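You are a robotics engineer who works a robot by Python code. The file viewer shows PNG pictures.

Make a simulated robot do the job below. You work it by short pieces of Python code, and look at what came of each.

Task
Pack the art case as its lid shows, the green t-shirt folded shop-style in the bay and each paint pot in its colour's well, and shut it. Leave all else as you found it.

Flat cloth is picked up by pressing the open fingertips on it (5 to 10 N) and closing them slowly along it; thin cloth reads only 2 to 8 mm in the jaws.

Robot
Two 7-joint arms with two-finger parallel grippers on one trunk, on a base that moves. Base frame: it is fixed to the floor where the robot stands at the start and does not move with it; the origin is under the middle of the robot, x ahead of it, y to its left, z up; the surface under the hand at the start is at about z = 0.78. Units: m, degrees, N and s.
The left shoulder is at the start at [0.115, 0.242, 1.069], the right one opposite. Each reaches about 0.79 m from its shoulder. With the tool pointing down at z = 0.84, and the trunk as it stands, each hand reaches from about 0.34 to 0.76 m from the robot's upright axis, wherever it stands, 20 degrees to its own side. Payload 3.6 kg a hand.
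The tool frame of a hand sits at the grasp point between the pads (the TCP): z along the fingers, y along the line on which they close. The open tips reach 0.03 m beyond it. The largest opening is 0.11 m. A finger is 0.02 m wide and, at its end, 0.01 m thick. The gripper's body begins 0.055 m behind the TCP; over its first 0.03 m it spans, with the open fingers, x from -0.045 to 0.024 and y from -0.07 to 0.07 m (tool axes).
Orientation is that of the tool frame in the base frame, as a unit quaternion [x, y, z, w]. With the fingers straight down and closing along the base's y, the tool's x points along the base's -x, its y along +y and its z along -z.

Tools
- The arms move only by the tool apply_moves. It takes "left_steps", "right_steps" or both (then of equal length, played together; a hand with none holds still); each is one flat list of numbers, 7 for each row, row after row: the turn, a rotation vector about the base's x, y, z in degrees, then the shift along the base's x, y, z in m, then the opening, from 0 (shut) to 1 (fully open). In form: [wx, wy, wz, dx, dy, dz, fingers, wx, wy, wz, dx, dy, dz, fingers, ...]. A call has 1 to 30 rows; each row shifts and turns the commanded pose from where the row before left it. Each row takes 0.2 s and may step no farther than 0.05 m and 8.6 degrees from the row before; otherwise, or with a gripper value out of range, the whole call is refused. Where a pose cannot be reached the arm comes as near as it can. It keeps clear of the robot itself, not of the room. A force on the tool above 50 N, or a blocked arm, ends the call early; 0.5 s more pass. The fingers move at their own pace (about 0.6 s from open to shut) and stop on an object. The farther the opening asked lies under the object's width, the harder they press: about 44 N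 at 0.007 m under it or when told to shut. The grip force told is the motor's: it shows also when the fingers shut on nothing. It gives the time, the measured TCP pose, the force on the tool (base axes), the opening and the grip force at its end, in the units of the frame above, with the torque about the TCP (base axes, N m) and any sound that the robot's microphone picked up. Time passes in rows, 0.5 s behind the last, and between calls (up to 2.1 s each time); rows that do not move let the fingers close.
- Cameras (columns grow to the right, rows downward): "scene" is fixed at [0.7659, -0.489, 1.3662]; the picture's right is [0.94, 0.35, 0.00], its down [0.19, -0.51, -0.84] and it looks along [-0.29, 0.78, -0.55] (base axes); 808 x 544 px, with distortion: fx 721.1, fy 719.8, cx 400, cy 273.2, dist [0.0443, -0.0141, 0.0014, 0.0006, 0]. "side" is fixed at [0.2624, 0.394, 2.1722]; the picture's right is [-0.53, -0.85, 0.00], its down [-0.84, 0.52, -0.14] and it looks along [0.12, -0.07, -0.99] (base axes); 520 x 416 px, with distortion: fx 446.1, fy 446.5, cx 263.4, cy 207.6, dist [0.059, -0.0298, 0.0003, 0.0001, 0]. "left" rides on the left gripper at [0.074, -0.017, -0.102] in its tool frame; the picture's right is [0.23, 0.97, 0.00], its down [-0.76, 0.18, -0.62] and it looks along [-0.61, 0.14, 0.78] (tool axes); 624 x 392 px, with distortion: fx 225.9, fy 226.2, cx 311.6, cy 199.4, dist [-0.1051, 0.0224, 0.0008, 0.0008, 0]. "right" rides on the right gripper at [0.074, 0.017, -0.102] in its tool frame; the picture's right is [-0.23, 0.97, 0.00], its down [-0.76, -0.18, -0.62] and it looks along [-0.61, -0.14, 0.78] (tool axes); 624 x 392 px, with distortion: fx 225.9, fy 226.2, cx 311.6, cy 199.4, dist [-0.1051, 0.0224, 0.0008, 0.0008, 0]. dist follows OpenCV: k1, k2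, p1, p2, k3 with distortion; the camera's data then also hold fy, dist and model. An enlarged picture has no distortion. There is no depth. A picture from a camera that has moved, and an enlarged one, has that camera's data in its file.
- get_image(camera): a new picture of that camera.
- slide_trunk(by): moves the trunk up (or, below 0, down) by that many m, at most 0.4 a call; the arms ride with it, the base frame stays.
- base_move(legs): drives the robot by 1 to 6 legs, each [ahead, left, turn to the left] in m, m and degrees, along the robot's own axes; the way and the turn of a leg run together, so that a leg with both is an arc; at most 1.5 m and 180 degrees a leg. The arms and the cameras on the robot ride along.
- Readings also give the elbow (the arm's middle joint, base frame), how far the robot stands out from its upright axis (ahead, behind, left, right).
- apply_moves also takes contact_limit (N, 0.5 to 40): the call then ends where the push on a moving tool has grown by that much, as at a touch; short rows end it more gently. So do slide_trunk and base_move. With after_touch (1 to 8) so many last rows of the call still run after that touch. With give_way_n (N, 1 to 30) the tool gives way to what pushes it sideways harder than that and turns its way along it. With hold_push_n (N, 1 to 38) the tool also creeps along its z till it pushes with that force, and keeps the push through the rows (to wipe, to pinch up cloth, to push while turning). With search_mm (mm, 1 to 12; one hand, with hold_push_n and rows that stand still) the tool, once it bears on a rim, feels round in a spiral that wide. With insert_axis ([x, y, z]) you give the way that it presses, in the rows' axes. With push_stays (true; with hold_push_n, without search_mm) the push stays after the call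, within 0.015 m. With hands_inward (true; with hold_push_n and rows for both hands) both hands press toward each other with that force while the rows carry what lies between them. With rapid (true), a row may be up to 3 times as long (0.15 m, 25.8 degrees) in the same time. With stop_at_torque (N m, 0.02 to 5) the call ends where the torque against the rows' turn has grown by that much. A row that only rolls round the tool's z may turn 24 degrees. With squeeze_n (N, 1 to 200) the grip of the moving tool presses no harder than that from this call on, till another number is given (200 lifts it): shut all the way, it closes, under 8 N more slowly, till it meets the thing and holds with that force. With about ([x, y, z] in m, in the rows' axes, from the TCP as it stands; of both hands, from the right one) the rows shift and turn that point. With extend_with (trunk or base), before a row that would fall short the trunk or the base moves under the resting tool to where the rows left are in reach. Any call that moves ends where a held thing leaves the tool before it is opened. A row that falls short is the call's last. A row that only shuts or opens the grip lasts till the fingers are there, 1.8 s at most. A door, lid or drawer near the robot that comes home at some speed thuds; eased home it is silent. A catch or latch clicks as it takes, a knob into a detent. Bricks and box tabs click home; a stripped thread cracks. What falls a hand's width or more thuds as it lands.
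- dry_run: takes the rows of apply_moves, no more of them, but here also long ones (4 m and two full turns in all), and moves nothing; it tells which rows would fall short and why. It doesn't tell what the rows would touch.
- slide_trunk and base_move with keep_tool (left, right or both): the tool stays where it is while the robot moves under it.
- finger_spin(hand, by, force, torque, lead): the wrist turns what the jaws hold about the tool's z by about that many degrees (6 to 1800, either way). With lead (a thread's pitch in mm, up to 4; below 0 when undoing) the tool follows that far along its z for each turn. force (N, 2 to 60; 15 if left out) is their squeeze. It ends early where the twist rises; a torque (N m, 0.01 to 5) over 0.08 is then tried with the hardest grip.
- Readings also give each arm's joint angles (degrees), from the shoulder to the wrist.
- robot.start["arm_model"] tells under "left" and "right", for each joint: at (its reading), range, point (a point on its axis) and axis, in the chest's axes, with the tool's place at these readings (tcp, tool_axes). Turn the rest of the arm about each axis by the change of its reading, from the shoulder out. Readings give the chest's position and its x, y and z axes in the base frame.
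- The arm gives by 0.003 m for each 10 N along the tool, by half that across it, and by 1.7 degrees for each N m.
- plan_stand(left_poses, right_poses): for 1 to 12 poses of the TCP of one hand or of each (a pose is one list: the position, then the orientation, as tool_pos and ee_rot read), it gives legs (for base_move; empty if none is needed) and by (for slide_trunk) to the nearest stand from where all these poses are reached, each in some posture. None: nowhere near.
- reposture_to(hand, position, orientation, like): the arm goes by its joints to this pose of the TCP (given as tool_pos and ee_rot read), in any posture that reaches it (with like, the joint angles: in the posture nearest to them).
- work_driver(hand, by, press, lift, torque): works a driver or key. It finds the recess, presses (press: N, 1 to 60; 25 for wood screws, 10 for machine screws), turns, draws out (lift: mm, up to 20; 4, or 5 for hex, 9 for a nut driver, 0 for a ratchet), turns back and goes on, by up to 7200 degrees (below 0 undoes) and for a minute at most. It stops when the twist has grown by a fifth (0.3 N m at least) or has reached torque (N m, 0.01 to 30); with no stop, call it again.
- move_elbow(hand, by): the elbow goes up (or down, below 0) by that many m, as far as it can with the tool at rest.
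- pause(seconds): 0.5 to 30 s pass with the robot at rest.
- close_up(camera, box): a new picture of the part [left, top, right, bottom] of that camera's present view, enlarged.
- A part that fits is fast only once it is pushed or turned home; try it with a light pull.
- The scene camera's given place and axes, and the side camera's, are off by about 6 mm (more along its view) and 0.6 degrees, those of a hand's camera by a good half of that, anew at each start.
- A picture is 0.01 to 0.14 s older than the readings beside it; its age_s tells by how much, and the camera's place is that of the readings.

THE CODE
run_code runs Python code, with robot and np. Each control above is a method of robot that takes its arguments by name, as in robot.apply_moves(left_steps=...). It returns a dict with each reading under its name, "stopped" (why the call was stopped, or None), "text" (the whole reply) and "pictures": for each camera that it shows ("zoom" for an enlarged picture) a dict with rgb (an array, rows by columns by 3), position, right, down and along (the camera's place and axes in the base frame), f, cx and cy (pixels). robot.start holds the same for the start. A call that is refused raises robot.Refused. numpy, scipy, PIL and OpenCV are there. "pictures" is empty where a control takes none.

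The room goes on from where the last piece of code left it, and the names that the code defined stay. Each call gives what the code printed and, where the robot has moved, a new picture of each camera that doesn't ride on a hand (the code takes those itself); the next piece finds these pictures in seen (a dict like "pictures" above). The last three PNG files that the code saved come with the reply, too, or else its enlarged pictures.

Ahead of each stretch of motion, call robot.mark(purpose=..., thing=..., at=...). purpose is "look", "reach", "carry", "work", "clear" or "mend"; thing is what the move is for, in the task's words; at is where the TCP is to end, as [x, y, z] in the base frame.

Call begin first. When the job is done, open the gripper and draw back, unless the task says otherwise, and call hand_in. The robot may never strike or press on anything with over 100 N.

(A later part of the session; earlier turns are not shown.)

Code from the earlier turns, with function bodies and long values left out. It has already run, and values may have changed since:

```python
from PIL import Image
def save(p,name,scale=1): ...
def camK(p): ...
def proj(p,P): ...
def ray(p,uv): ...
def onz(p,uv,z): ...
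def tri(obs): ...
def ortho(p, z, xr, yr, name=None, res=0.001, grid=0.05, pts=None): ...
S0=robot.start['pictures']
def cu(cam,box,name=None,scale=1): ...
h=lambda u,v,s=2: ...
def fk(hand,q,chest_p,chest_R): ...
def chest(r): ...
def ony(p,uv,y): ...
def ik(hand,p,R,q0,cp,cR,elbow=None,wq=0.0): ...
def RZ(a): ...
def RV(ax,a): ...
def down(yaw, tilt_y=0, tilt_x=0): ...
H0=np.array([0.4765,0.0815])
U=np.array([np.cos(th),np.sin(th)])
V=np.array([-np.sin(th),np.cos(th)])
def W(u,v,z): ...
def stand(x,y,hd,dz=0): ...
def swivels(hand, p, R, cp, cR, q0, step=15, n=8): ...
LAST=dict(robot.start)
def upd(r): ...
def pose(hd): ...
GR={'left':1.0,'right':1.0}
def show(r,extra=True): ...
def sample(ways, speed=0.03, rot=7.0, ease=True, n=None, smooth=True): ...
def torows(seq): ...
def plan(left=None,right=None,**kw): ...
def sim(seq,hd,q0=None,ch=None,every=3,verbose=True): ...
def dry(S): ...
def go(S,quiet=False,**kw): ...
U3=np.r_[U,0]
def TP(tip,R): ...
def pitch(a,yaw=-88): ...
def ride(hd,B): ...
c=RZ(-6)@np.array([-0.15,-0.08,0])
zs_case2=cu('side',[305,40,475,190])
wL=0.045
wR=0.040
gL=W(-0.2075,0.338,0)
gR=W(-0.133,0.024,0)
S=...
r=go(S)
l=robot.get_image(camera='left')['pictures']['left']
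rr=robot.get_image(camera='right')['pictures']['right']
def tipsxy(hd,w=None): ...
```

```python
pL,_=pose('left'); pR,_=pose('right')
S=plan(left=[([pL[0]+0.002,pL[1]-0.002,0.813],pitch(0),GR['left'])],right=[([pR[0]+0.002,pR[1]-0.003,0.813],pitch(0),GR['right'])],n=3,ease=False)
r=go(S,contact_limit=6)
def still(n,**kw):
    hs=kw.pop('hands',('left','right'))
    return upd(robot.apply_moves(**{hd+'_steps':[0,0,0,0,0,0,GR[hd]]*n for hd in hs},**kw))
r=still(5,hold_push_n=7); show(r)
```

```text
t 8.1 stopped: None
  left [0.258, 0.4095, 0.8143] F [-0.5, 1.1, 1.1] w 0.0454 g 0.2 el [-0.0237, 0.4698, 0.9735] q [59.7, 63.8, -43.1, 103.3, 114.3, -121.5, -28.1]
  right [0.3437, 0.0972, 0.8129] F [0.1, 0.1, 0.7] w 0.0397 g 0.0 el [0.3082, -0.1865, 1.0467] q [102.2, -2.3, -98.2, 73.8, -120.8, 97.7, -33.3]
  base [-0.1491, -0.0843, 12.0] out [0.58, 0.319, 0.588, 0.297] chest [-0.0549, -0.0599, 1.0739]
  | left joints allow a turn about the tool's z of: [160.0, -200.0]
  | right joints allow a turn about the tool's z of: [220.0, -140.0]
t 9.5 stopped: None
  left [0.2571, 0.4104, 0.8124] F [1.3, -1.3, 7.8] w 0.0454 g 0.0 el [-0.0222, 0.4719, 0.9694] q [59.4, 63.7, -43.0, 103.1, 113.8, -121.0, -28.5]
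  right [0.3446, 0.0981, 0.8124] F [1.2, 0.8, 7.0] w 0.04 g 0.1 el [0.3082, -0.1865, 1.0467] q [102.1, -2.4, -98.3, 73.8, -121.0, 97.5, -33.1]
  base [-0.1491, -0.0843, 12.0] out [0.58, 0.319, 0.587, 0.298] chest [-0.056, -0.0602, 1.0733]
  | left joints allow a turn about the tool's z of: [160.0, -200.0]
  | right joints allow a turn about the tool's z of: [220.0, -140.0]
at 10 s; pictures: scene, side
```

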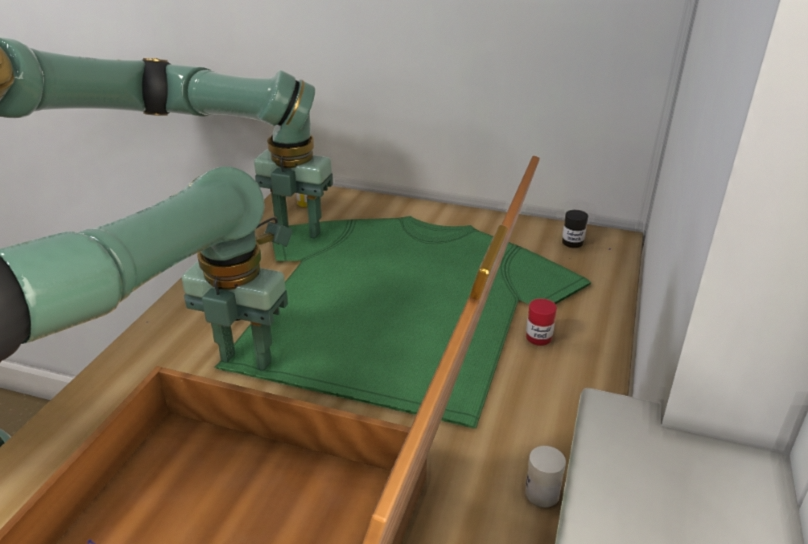

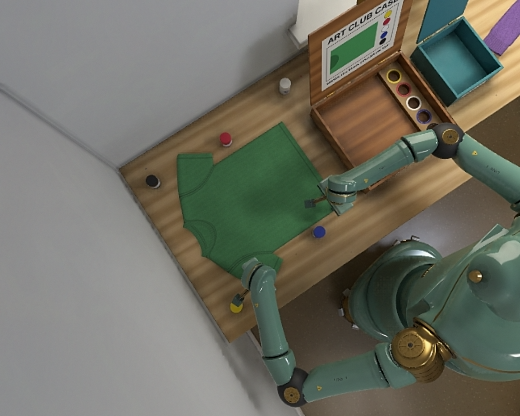

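```python
def pinch(shifts,n=8,push=7):
    kw={}
    for hd,sh in shifts.items():
        rows=[]
        for i in range(n):
            rows+= [0,0,0]+[float(x) for x in np.array(sh)/n]+[float(GR[hd]*(1-(i+1)/n))]
        rows+=[0,0,0,0,0,0,0]*2
        kw[hd+'_steps']=rows
    r=upd(robot.apply_moves(hold_push_n=push,**kw))
    for hd in shifts: GR[hd]=0.0
    show(r); return r
r=pinch({'left':U3*0.019,'right':U3*0.017})
def hands(name='h.png'):
    global l,rr
    l=robot.get_image(camera='left')['pictures']['left']; rr=robot.get_image(camera='right')['pictures']['right']
    Image.fromarray(np.vstack([l['rgb'],rr['rgb']])).resize((936,1176),Image.LANCZOS).save(name)
hands()
zz=cu('scene',[180,200,400,400],'z1.png',1.3)
```

```text
t 11.7 stopped: None
  left [0.2765, 0.41, 0.8126] F [-2.1, -0.4, 6.3] w 0.0033 g 44.1 el [-0.0024, 0.4649, 0.9687] q [62.2, 60.2, -44.2, 98.7, 113.4, -123.1, -28.4]
  right [0.3599, 0.0986, 0.8119] F [-2.3, -2.0, 8.5] w 0.0043 g 9.3 el [0.3052, -0.181, 1.0443] q [102.1, -3.1, -98.4, 69.3, -119.7, 97.1, -36.9]
  base [-0.1491, -0.0843, 12.0] out [0.596, 0.319, 0.577, 0.298] chest [-0.0565, -0.0602, 1.0733]
  | left joints allow a turn about the tool's z of: [160.0, -200.0]
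  | right joints allow a turn about the tool's z of: [230.0, -140.0]
at 13 s; pictures: scene, side, h.png, z1.png
```

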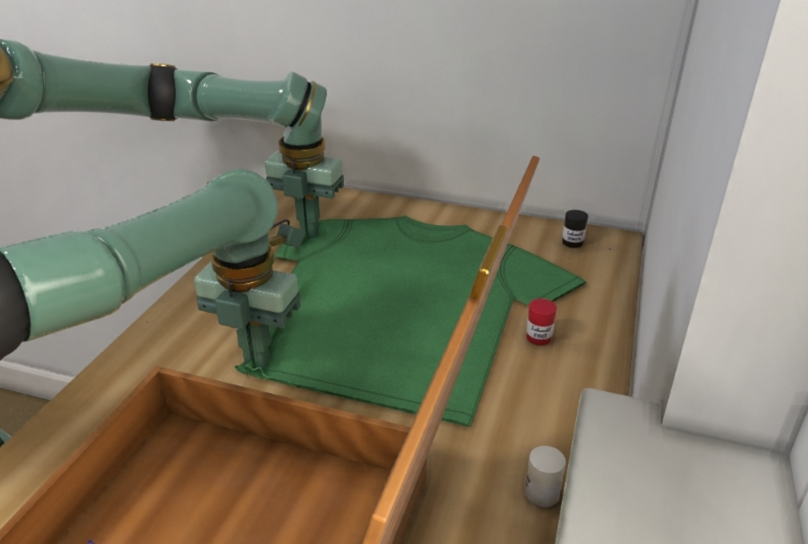

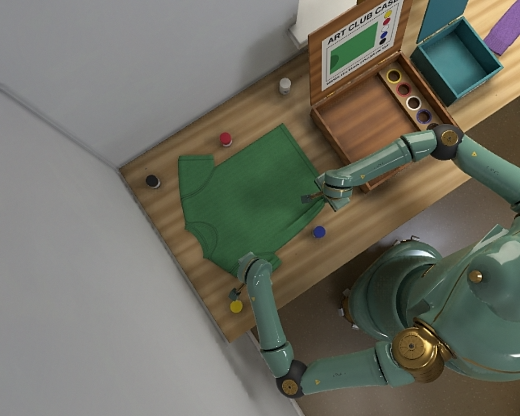

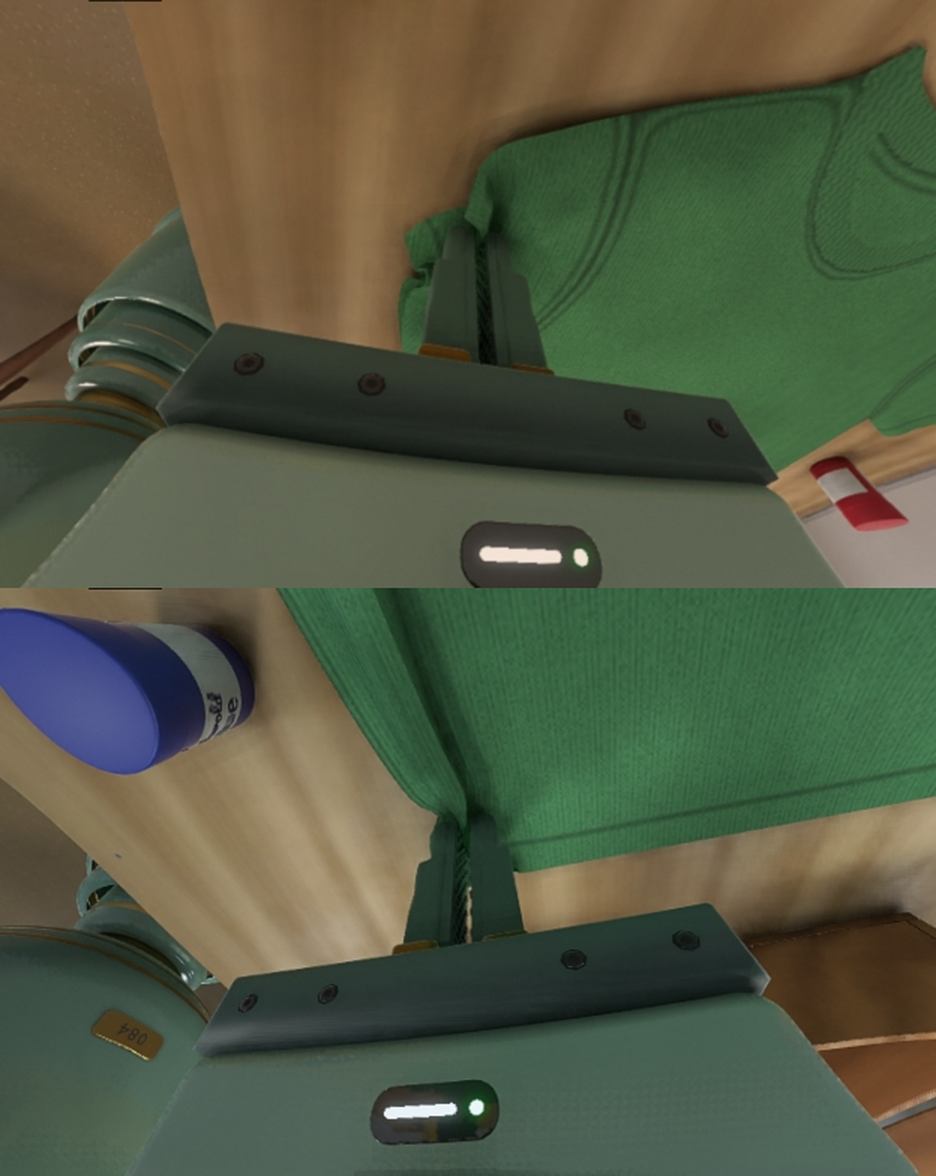

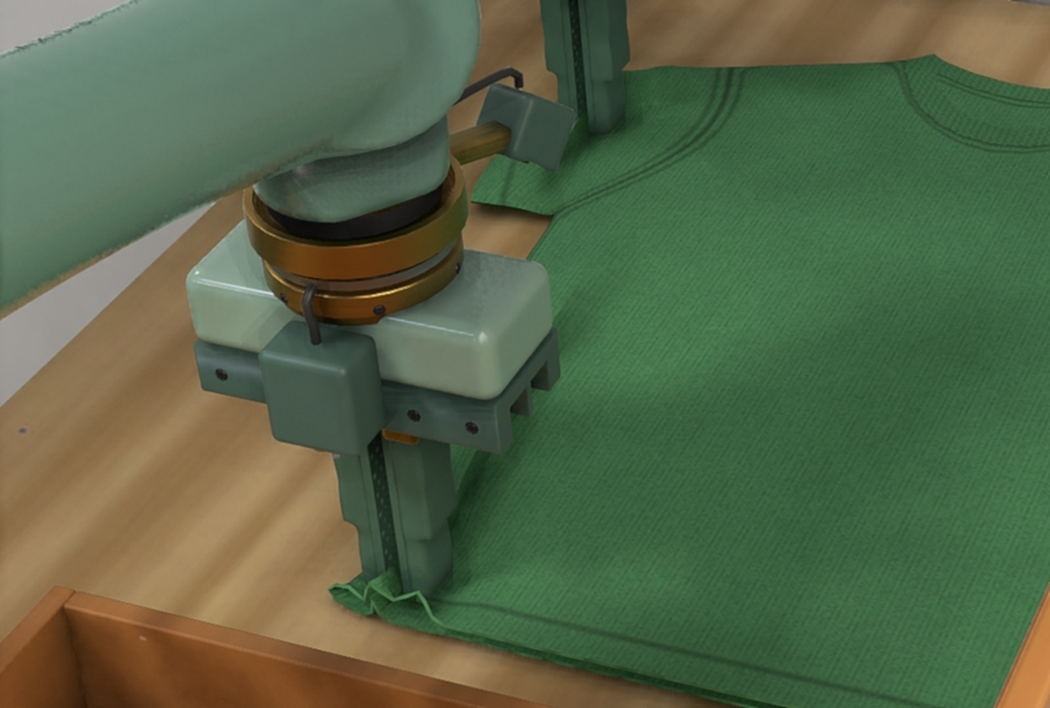

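```python
def tip(hd):
    p,R=pose(hd); return p+0.03*R[:,2]
tL0=tip('left'); tR0=tip('right')
def wp(t0,du,dz,a): return (TP(t0+U3*du+[0,0,dz],pitch(a)),pitch(a),0)
S=plan(left=[wp(tL0,0.012,0.025,0),wp(tL0,0.08,0.085,10),wp(tL0,0.16,0.155,24),wp(tL0,0.235,0.225,38)],
       right=[wp(tR0,0.006,0.018,0),wp(tR0,0.035,0.04,10),wp(tR0,0.095,0.09,24),wp(tR0,0.165,0.155,38)],speed=0.02)
print(dry(S)); sim(S['left'],'left',every=4); sim(S['right'],'right',every=6)
robot.mark(purpose='work',thing='green t-shirt',at=[float(x) for x in S['left'][-1][0]])
r=go(S)
hands()
zz=cu('scene',[230,130,600,440],'z1.png',1.3)
```

```text
every row is in reach
   l 0 [0.279 0.41  0.819] [  64.   60.  -44.   98.  115. -124.  -28.] err 0.000 el [-0.003  0.464  0.968] wr [0.279 0.409 1.009]
   l 4 [0.323 0.412 0.873] [  72.   56.  -44.   93.  117. -128.  -27.] err 0.000 el [0.03  0.457 0.981] wr [0.304 0.411 1.062]
   l 8 [0.381 0.414 0.925] [  79.   49.  -40.   86.  109. -126.  -33.] err 0.000 el [0.067 0.44  0.99 ] wr [0.33  0.412 1.108]
   l 12 [0.437 0.416 0.977] [  84.   42.  -36.   78.   98. -119.  -42.] err 0.000 el [0.101 0.42  1.002] wr [0.352 0.413 1.147]
   l 16 [0.488 0.418 1.027] [  90.   36.  -34.   68.   87. -108.  -52.] err 0.000 el [0.13  0.399 1.022] wr [0.374 0.414 1.178]
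   l 17 [0.493 0.418 1.031] [  91.   35.  -33.   67.   86. -107.  -53.] err 0.000 el [0.133 0.397 1.025] wr [0.376 0.414 1.181]
   r 0 [0.361 0.099 0.817] [ 103.   -3.  -98.   69. -119.   98.  -37.] err 0.000 el [ 0.305 -0.182  1.049] wr [0.361 0.098 1.007]
   r 6 [0.39  0.1   0.852] [ 108.   -3.  -99.   71. -124.   97.  -34.] err 0.000 el [ 0.306 -0.184  1.077] wr [0.357 0.099 1.039]
   r 12 [0.453 0.102 0.909] [ 115.   -4. -102.   68. -132.   94.  -33.] err 0.000 el [ 0.301 -0.181  1.112] wr [0.368 0.099 1.079]
   r 17 [0.506 0.104 0.961] [ 118.   -6. -103.   61. -136.   90.  -35.] err 0.000 el [ 0.295 -0.173  1.131] wr [0.389 0.1   1.11 ]
t 17.4 stopped: None
  left [0.494, 0.4183, 1.0272] F [0.1, -0.6, -0.2] w 0.0032 g 44.6 el [0.1319, 0.4015, 1.0227] q [90.3, 35.5, -33.8, 67.8, 86.0, -106.6, -53.0]
  right [0.5085, 0.1045, 0.957] F [-0.1, 1.0, -1.0] w 0.0042 g 7.9 el [0.2925, -0.171, 1.1302] q [118.7, -5.5, -104.3, 61.6, -135.3, 89.2, -34.5]
  base [-0.1491, -0.0843, 12.0] out [0.763, 0.319, 0.485, 0.3] chest [-0.0559, -0.0583, 1.0746]
  | left joints allow a turn about the tool's z of: [110.0, -300.0]
  | right joints allow a turn about the tool's z of: [220.0, -140.0]
at 19 s; pictures: scene, side, h.png, z1.png
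```

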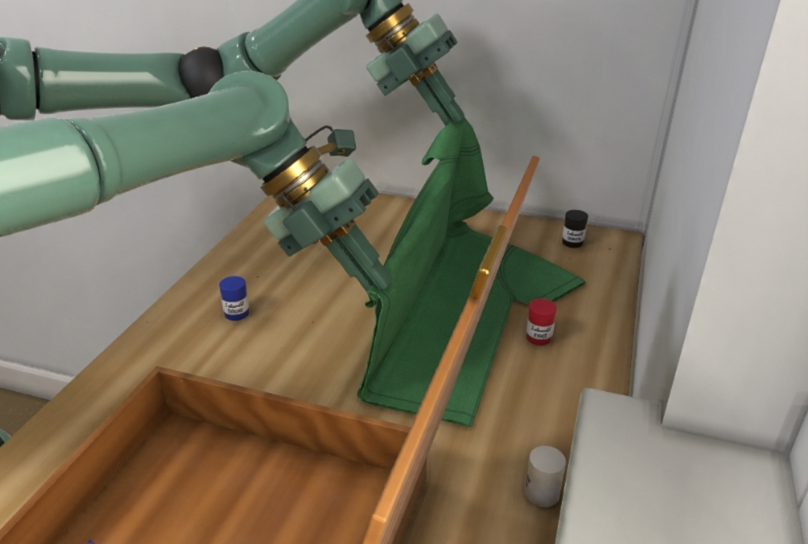

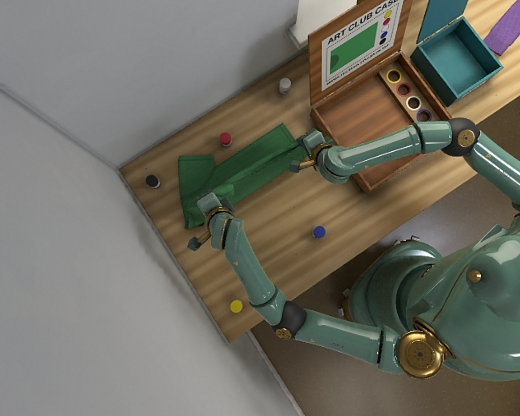

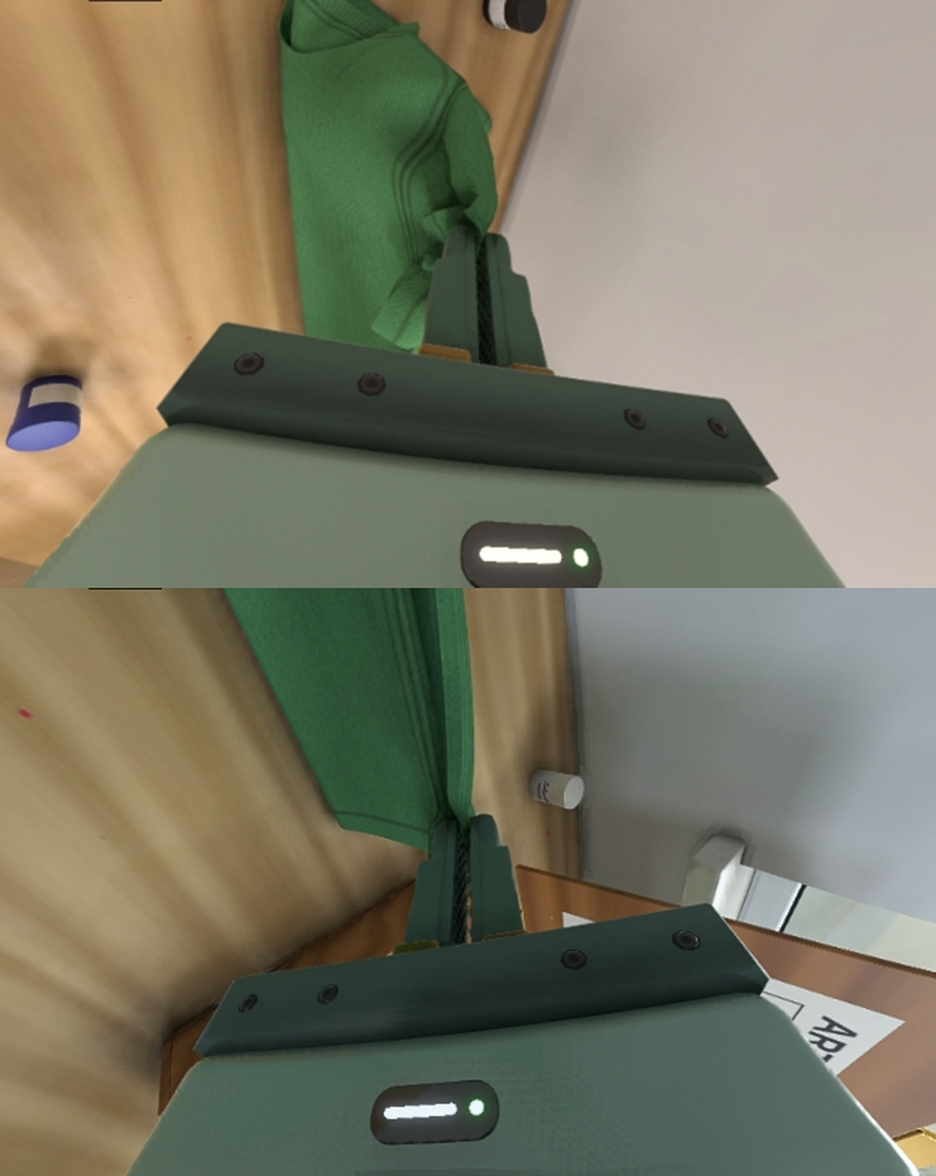

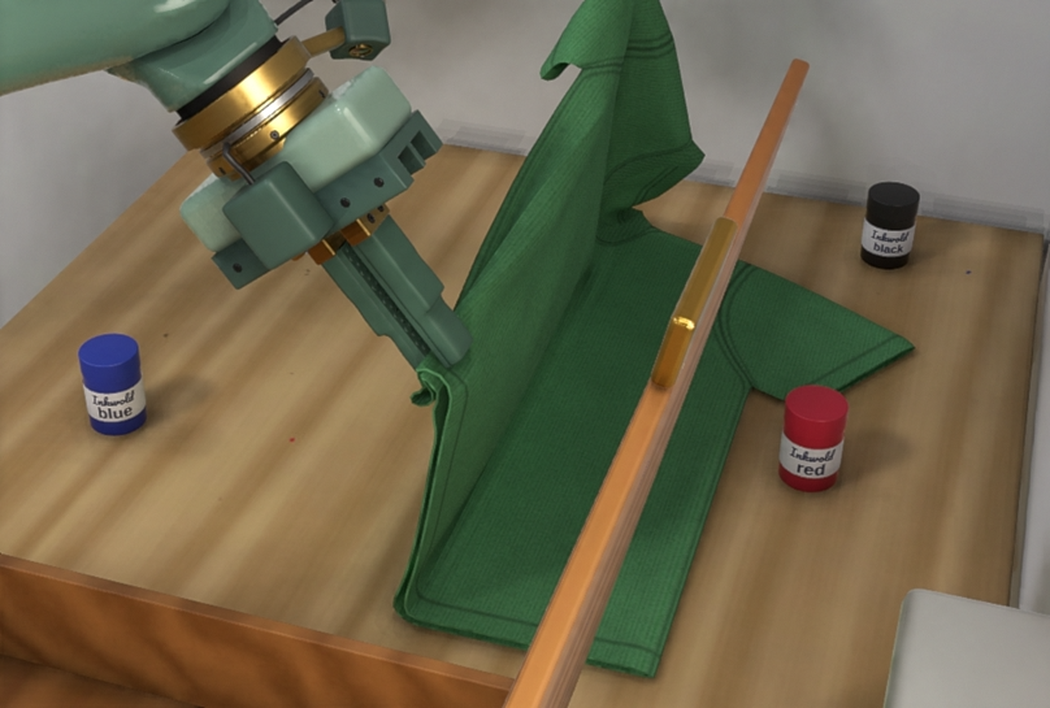

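```python
a=cu('left',[165,0,345,112],'z1.png',1.8)
b=cu('side',[165,150,255,240],'z2.png',2)
c=cu('scene',[400,110,540,260],'z3.png',1.3)
```

```text
at 19 s; pictures: z1.png, z2.png, z3.png
```

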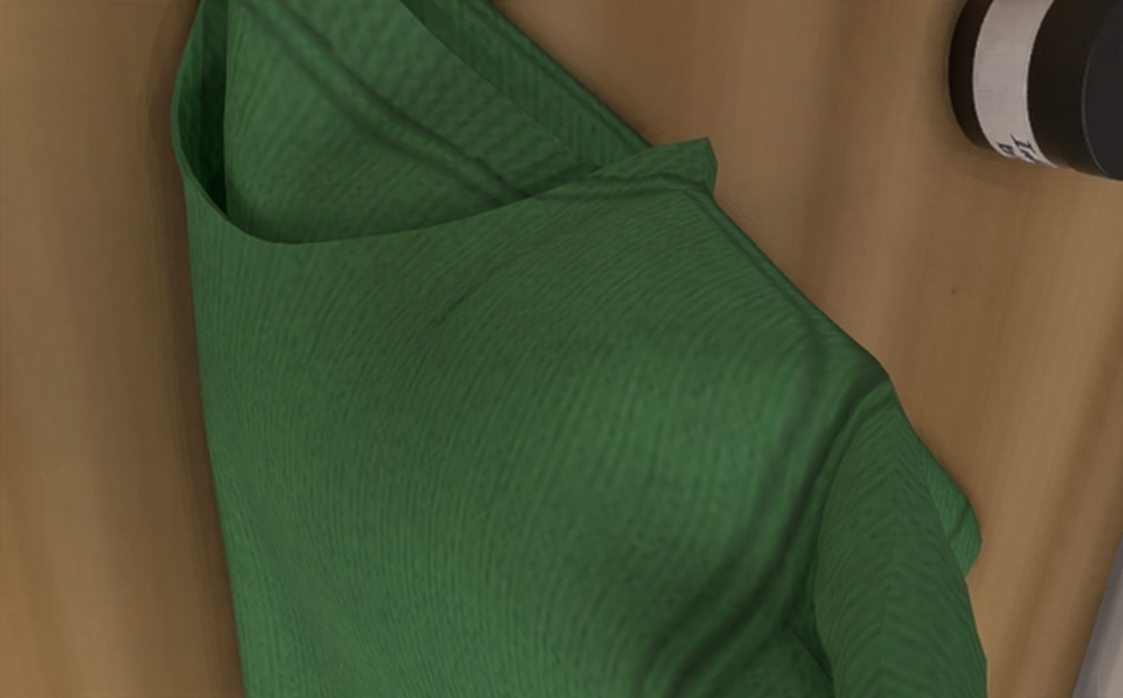

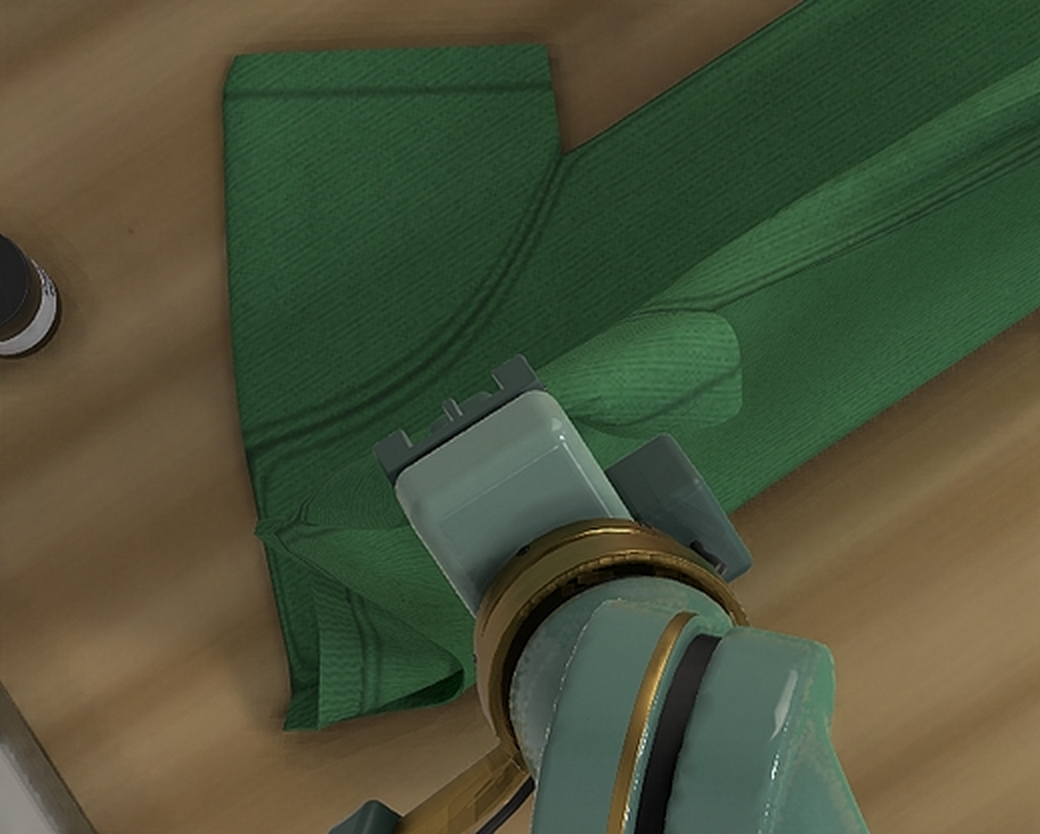

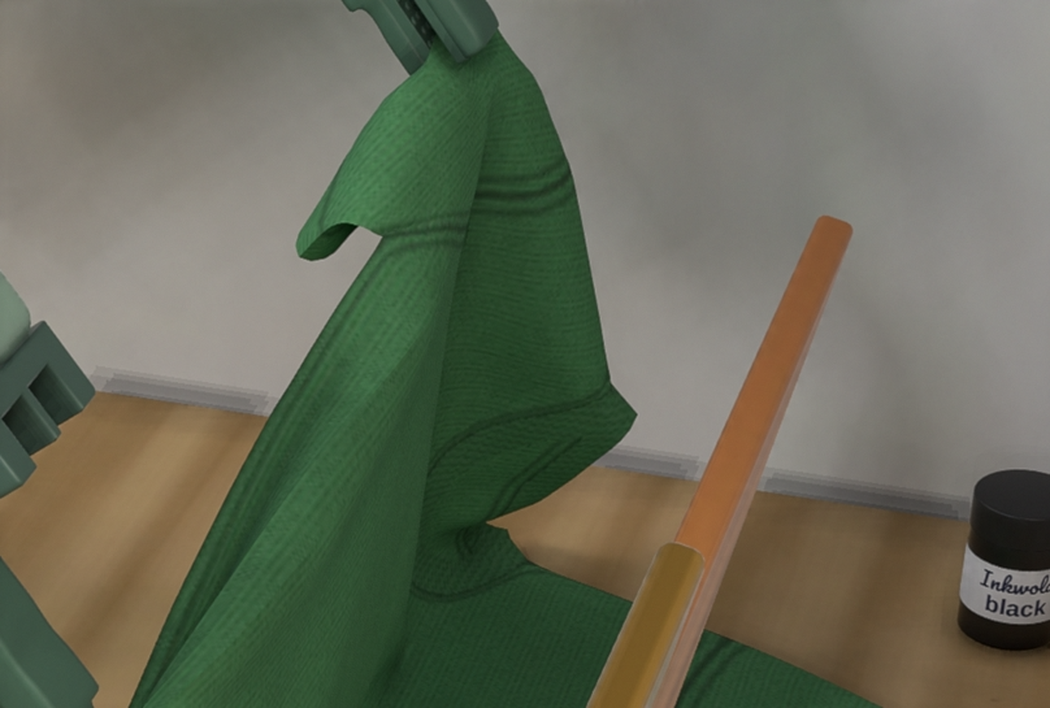

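```python
def uv(p): return np.array([(p[:2]-H0)@U,(p[:2]-H0)@V])
vL=uv(tip('left'))[1]; vR=uv(tip('right'))[1]; print(uv(tip('left')),uv(tip('right')),tip('left'),tip('right'))
ZC=0.782; DH=0.072
def wl(u,h_,a,dv=0): return (TP(W(u,vL+dv,ZC+h_),pitch(a)),pitch(a),0)
def wr(u,h_,a,dv=0): return (TP(W(u,vR+dv,ZC+h_),pitch(a)),pitch(a),0)
P=[(-0.03,0.285,36),(-0.115,0.365,34),(-0.17,0.43,34),(-0.22,0.465,36)]
S=plan(left=[wl(u,h_,a) for u,h_,a in P],right=[wr(u,h_-DH,a-8) for u,h_,a in P],speed=0.022)
print(dry(S)); _=sim(S['left'],'left',every=4); _=sim(S['right'],'right',every=4)
```

```text
[0.048 0.336] [0.051 0.022] [0.512 0.419 1.004] [0.527 0.105 0.933]
every row is in reach
   l 0 [0.488 0.418 1.032] [  90.   36.  -34.   69.   87. -108.  -52.] err 0.000 el [0.129 0.403 1.024] wr [0.372 0.414 1.182]
   l 4 [0.428 0.416 1.082] [  94.   44.  -35.   81.  103. -121.  -38.] err 0.000 el [0.099 0.432 1.044] wr [0.315 0.412 1.235]
   l 8 [0.365 0.414 1.139] [ 103.   52.  -40.   88.  121. -133.  -25.] err 0.000 el [0.065 0.455 1.083] wr [0.257 0.41  1.295]
   l 12 [0.308 0.412 1.203] [ 119.   57.  -49.   89.  139. -143.  -15.] err 0.000 el [0.034 0.464 1.131] wr [0.202 0.408 1.36 ]
   l 16 [0.247 0.41  1.26 ] [ 136.   61.  -59.   89.  156. -151.   -6.] err 0.000 el [-0.005  0.467  1.17 ] wr [0.137 0.406 1.415]
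   l 18 [0.227 0.409 1.271] [ 141.   63.  -62.   90.  160. -153.   -4.] err 0.000 el [-0.019  0.468  1.176] wr [0.116 0.405 1.425]
   r 0 [0.503 0.104 0.962] [ 119.   -5. -104.   62. -135.   90.  -35.] err 0.000 el [ 0.295 -0.173  1.136] wr [0.387 0.1   1.112]
   r 4 [0.442 0.102 1.012] [ 127.   -3. -100.   70. -127.  101.  -38.] err 0.000 el [ 0.287 -0.184  1.177] wr [0.349 0.099 1.178]
   r 8 [0.38  0.1   1.069] [ 135.   -3.  -95.   76. -122.  109.  -37.] err 0.000 el [ 0.269 -0.191  1.22 ] wr [0.294 0.097 1.239]
   r 12 [0.323 0.098 1.133] [ 144.   -4.  -91.   77. -117.  117.  -39.] err 0.000 el [ 0.239 -0.191  1.262] wr [0.239 0.095 1.304]
   r 16 [0.261 0.096 1.19 ] [ 154.   -6.  -87.   77. -113.  124.  -41.] err 0.000 el [ 0.199 -0.19   1.3  ] wr [0.174 0.093 1.359]
   r 18 [0.242 0.095 1.201] [ 156.   -6.  -86.   77. -113.  126.  -40.] err 0.000 el [ 0.188 -0.189  1.309] wr [0.153 0.092 1.369]
at 19 s; pictures: scene, side
```

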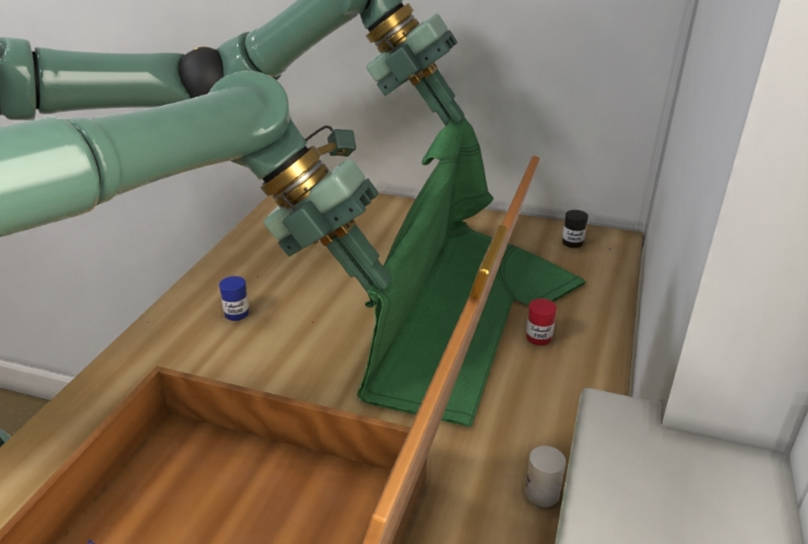

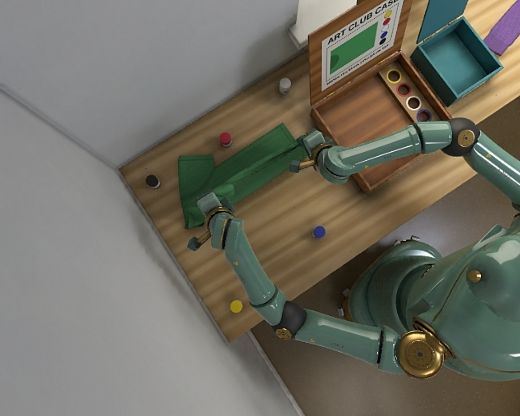

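```python
robot.mark(purpose='work',thing='green t-shirt',at=[float(x) for x in S['left'][-1][0]])
r=go(S)
hands()
zz=cu('scene',[130,0,500,400],'z1.png',1.5)
zz2=cu('side',[180,180,380,350],'z2.png',2)
```

```text
t 22.7 stopped: None
  left [0.226, 0.4088, 1.2717] F [1.1, -0.2, -0.4] w 0.0032 g 43.9 el [-0.0324, 0.469, 1.1822] q [147.7, 64.2, -72.2, 89.8, 156.0, -144.2, -12.0]
  right [0.2414, 0.0954, 1.2024] F [-0.1, -0.2, 0.7] w 0.0042 g 8.4 el [0.1895, -0.1889, 1.3089] q [155.5, -6.6, -85.1, 76.7, -113.8, 126.9, -40.7]
  base [-0.1491, -0.0843, 12.0] out [0.499, 0.319, 0.578, 0.301] chest [-0.0573, -0.058, 1.0759]
  | left joints allow a turn about the tool's z of: [170.0, -200.0]
  | right joints allow a turn about the tool's z of: [230.0, -130.0]
at 26 s; pictures: scene, side, h.png, z1.png, z2.png
```

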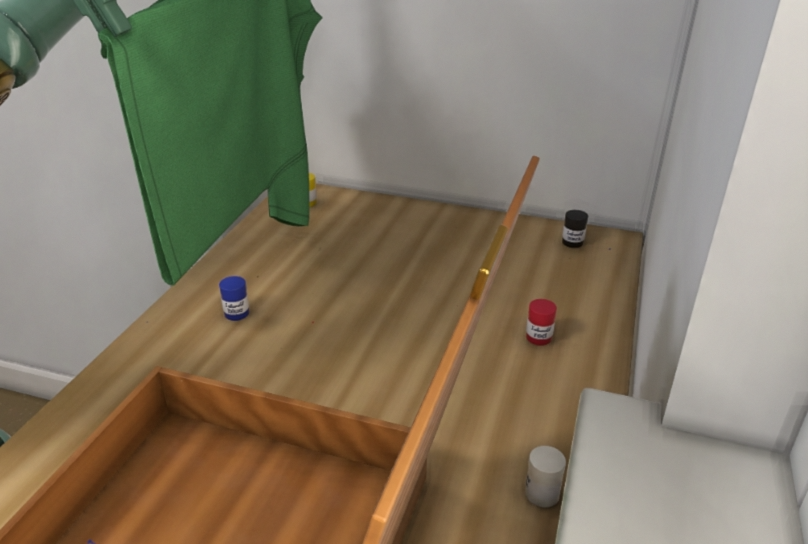

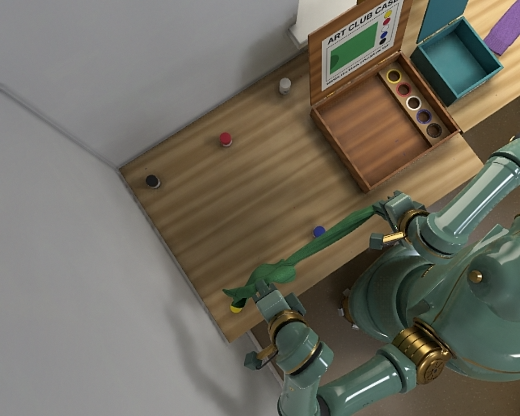

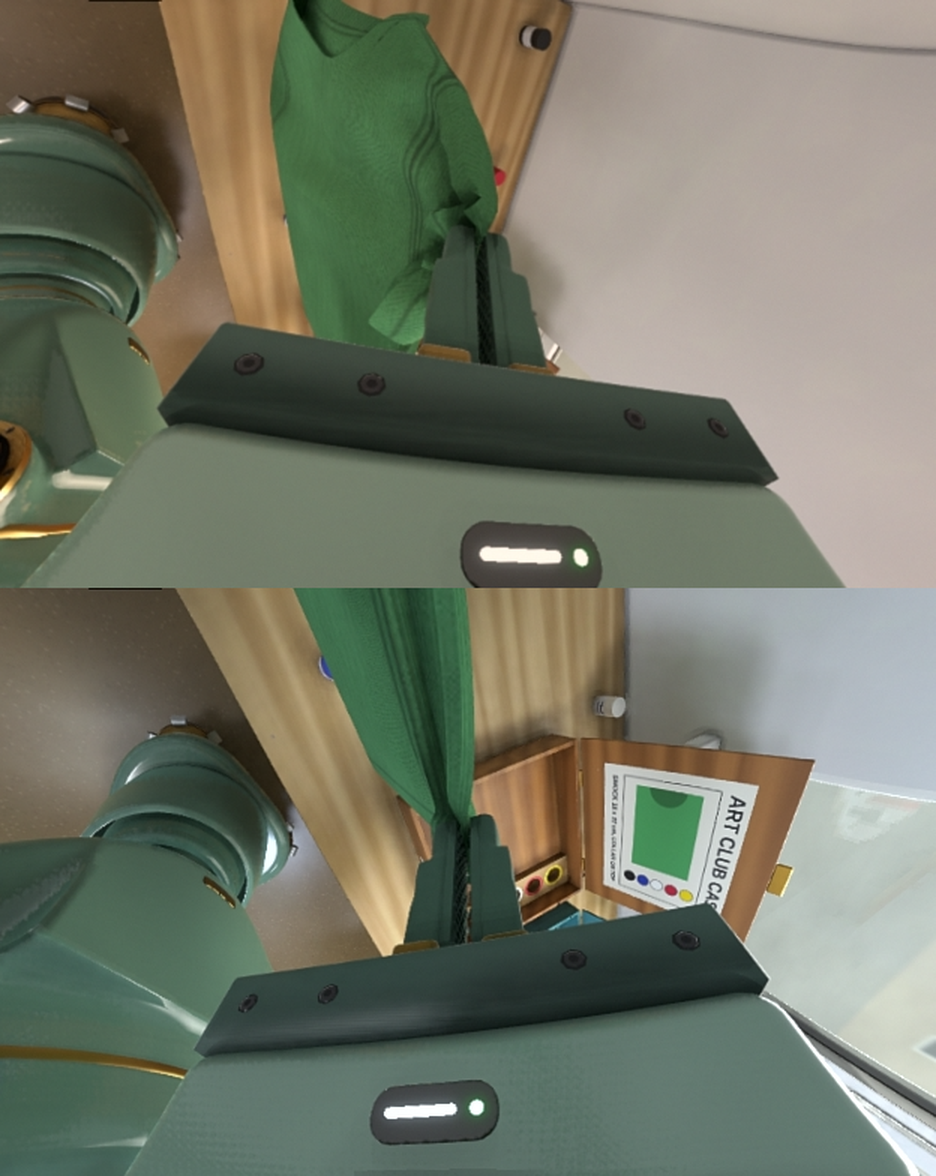

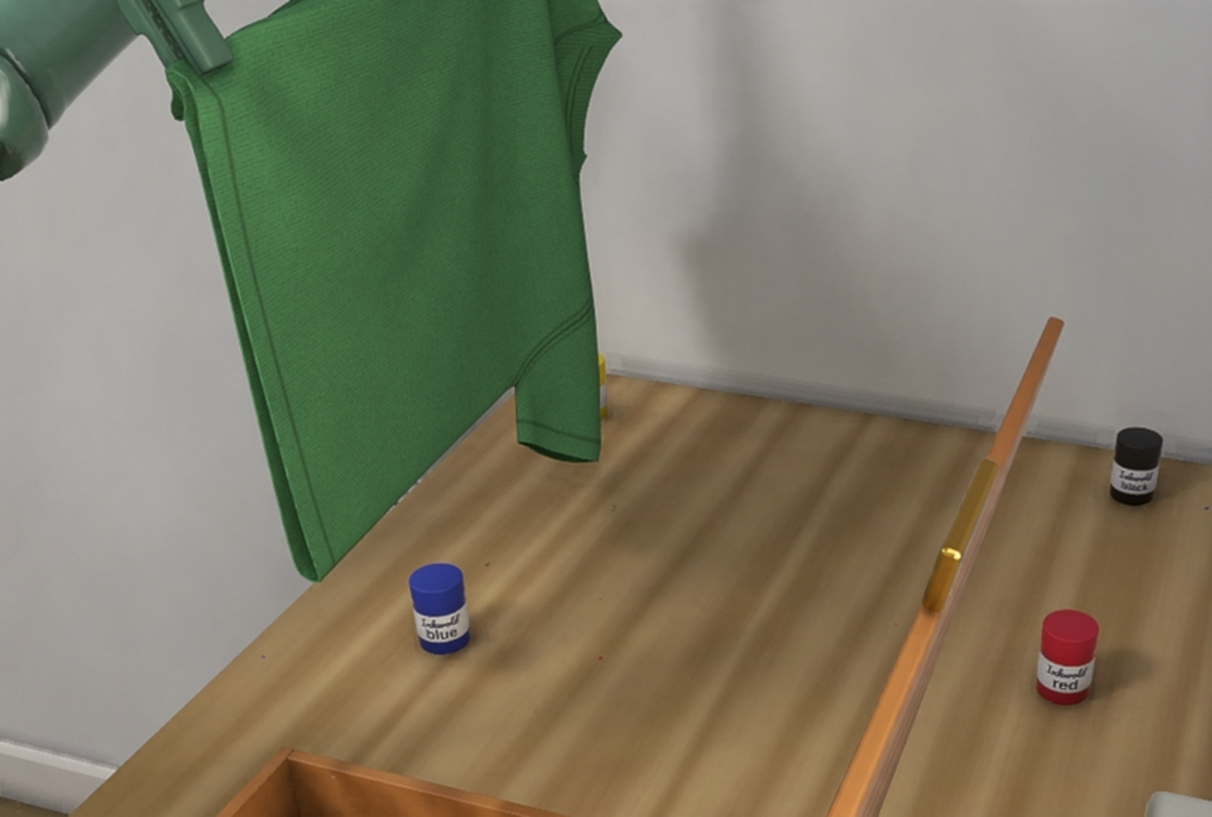

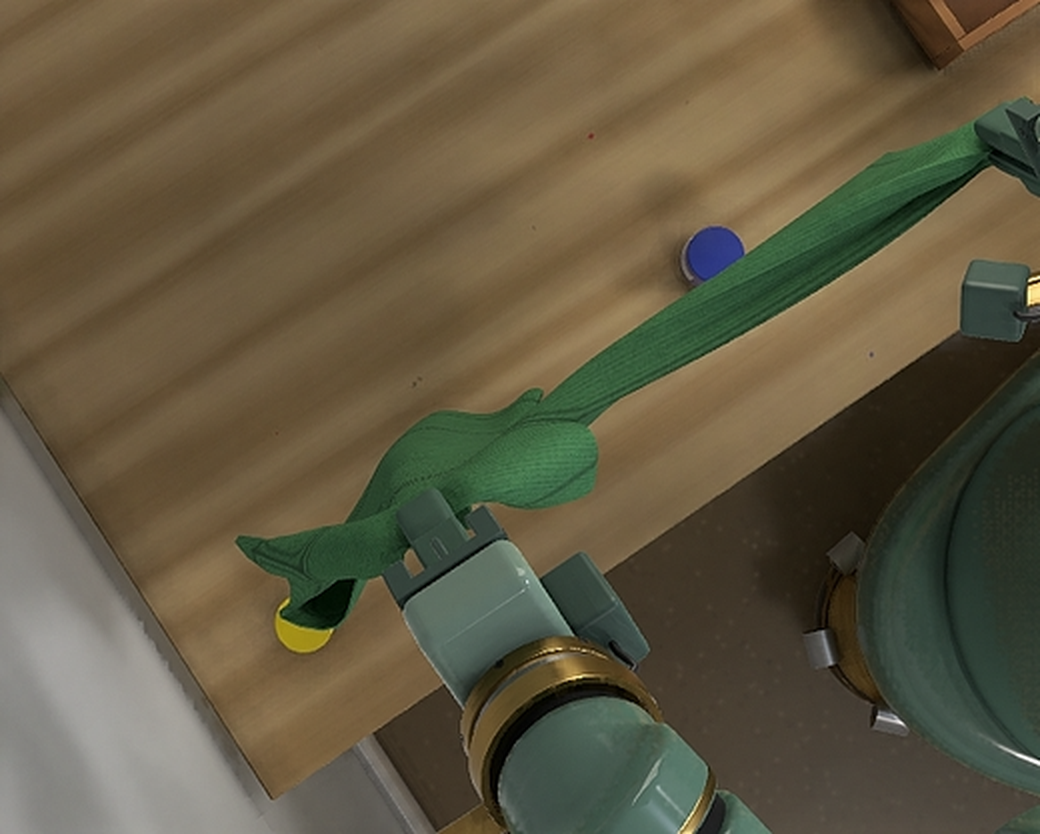

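```python
print('low corner',*tri([(zz,h(519,441,1.5)),(zz2,h(536,390))]))
print('hem corner',*tri([(zz,h(318,581,1.5)),(zz2,h(886,153))]))
print('neck',*tri([(zz,h(621,35,1.5)),(zz2,h(238,538))]))
for z in (0.79,0.80,0.81,0.82,0.83):
    X=onz(zz,[h(598,461,1.5)],z); print(z,X,proj(zz2,X)*2)
a=cu('scene',[240,130,340,250],'z1.png',1.2)
```

```text
low corner [0.262 0.326 0.852] [0.0004, 0.0004]
hem corner [0.272 0.079 0.889] [0.0006, 0.0006]
neck [0.278 0.498 1.099] [0.0004, 0.0004]
0.79 [[0.276 0.417 0.79 ]] [[395.977 451.832]]
0.8 [[0.284 0.401 0.8  ]] [[410.171 426.492]]
0.81 [[0.293 0.386 0.81 ]] [[424.527 400.863]]
0.82 [[0.301 0.37  0.82 ]] [[439.047 374.94 ]]
0.83 [[0.31  0.354 0.83 ]] [[453.735 348.719]]
at 26 s; pictures: z1.png
```

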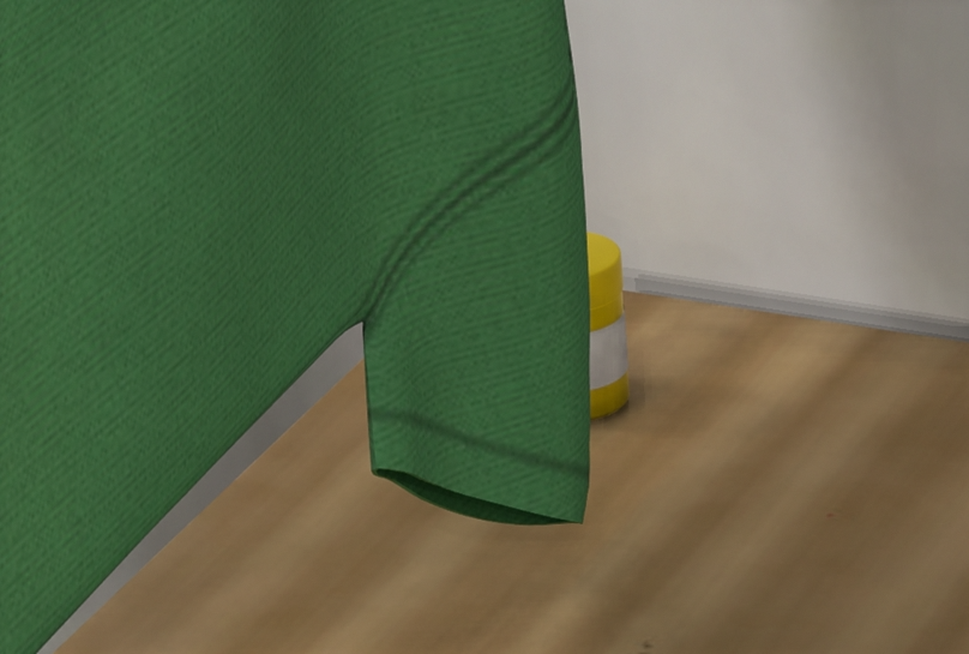

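```python
P=[(-0.25,0.456,38),(-0.228,0.441,37),(-0.185,0.42,36),(-0.135,0.372,36),(-0.09,0.343,36),(-0.04,0.295,36)]
S=plan(left=[wl(u,h_,a) for u,h_,a in P],right=[wr(u,h_-DH,a-8) for u,h_,a in P],speed=0.016)
print(dry(S),len(S['left']))
robot.mark(purpose='work',thing='green t-shirt',at=[float(x) for x in S['left'][-1][0]])
r=go(S)
hands()
zz=cu('scene',[170,60,540,420],'z1.png',1.5)
zz2=cu('side',[170,150,370,330],'z2.png',2)
```

```text
every row is in reach 22
t 30.2 stopped: None
  left [0.4076, 0.4155, 1.1013] F [-0.5, 0.1, 0.0] w 0.0032 g 44.6 el [0.0524, 0.4577, 1.1062] q [111.9, 55.2, -64.4, 83.8, 112.6, -105.1, -40.3]
  right [0.4222, 0.0983, 1.0298] F [0.1, 0.0, -0.3] w 0.0042 g 8.0 el [0.28, -0.192, 1.1932] q [129.1, -2.6, -98.0, 72.7, -125.2, 103.6, -37.7]
  base [-0.1491, -0.0843, 12.0] out [0.678, 0.319, 0.554, 0.297] chest [-0.057, -0.0582, 1.0762]
  | left joints allow a turn about the tool's z of: [140.0, -220.0]
  | right joints allow a turn about the tool's z of: [230.0, -140.0]
at 31 s; pictures: scene, side, h.png, z1.png, z2.png
```

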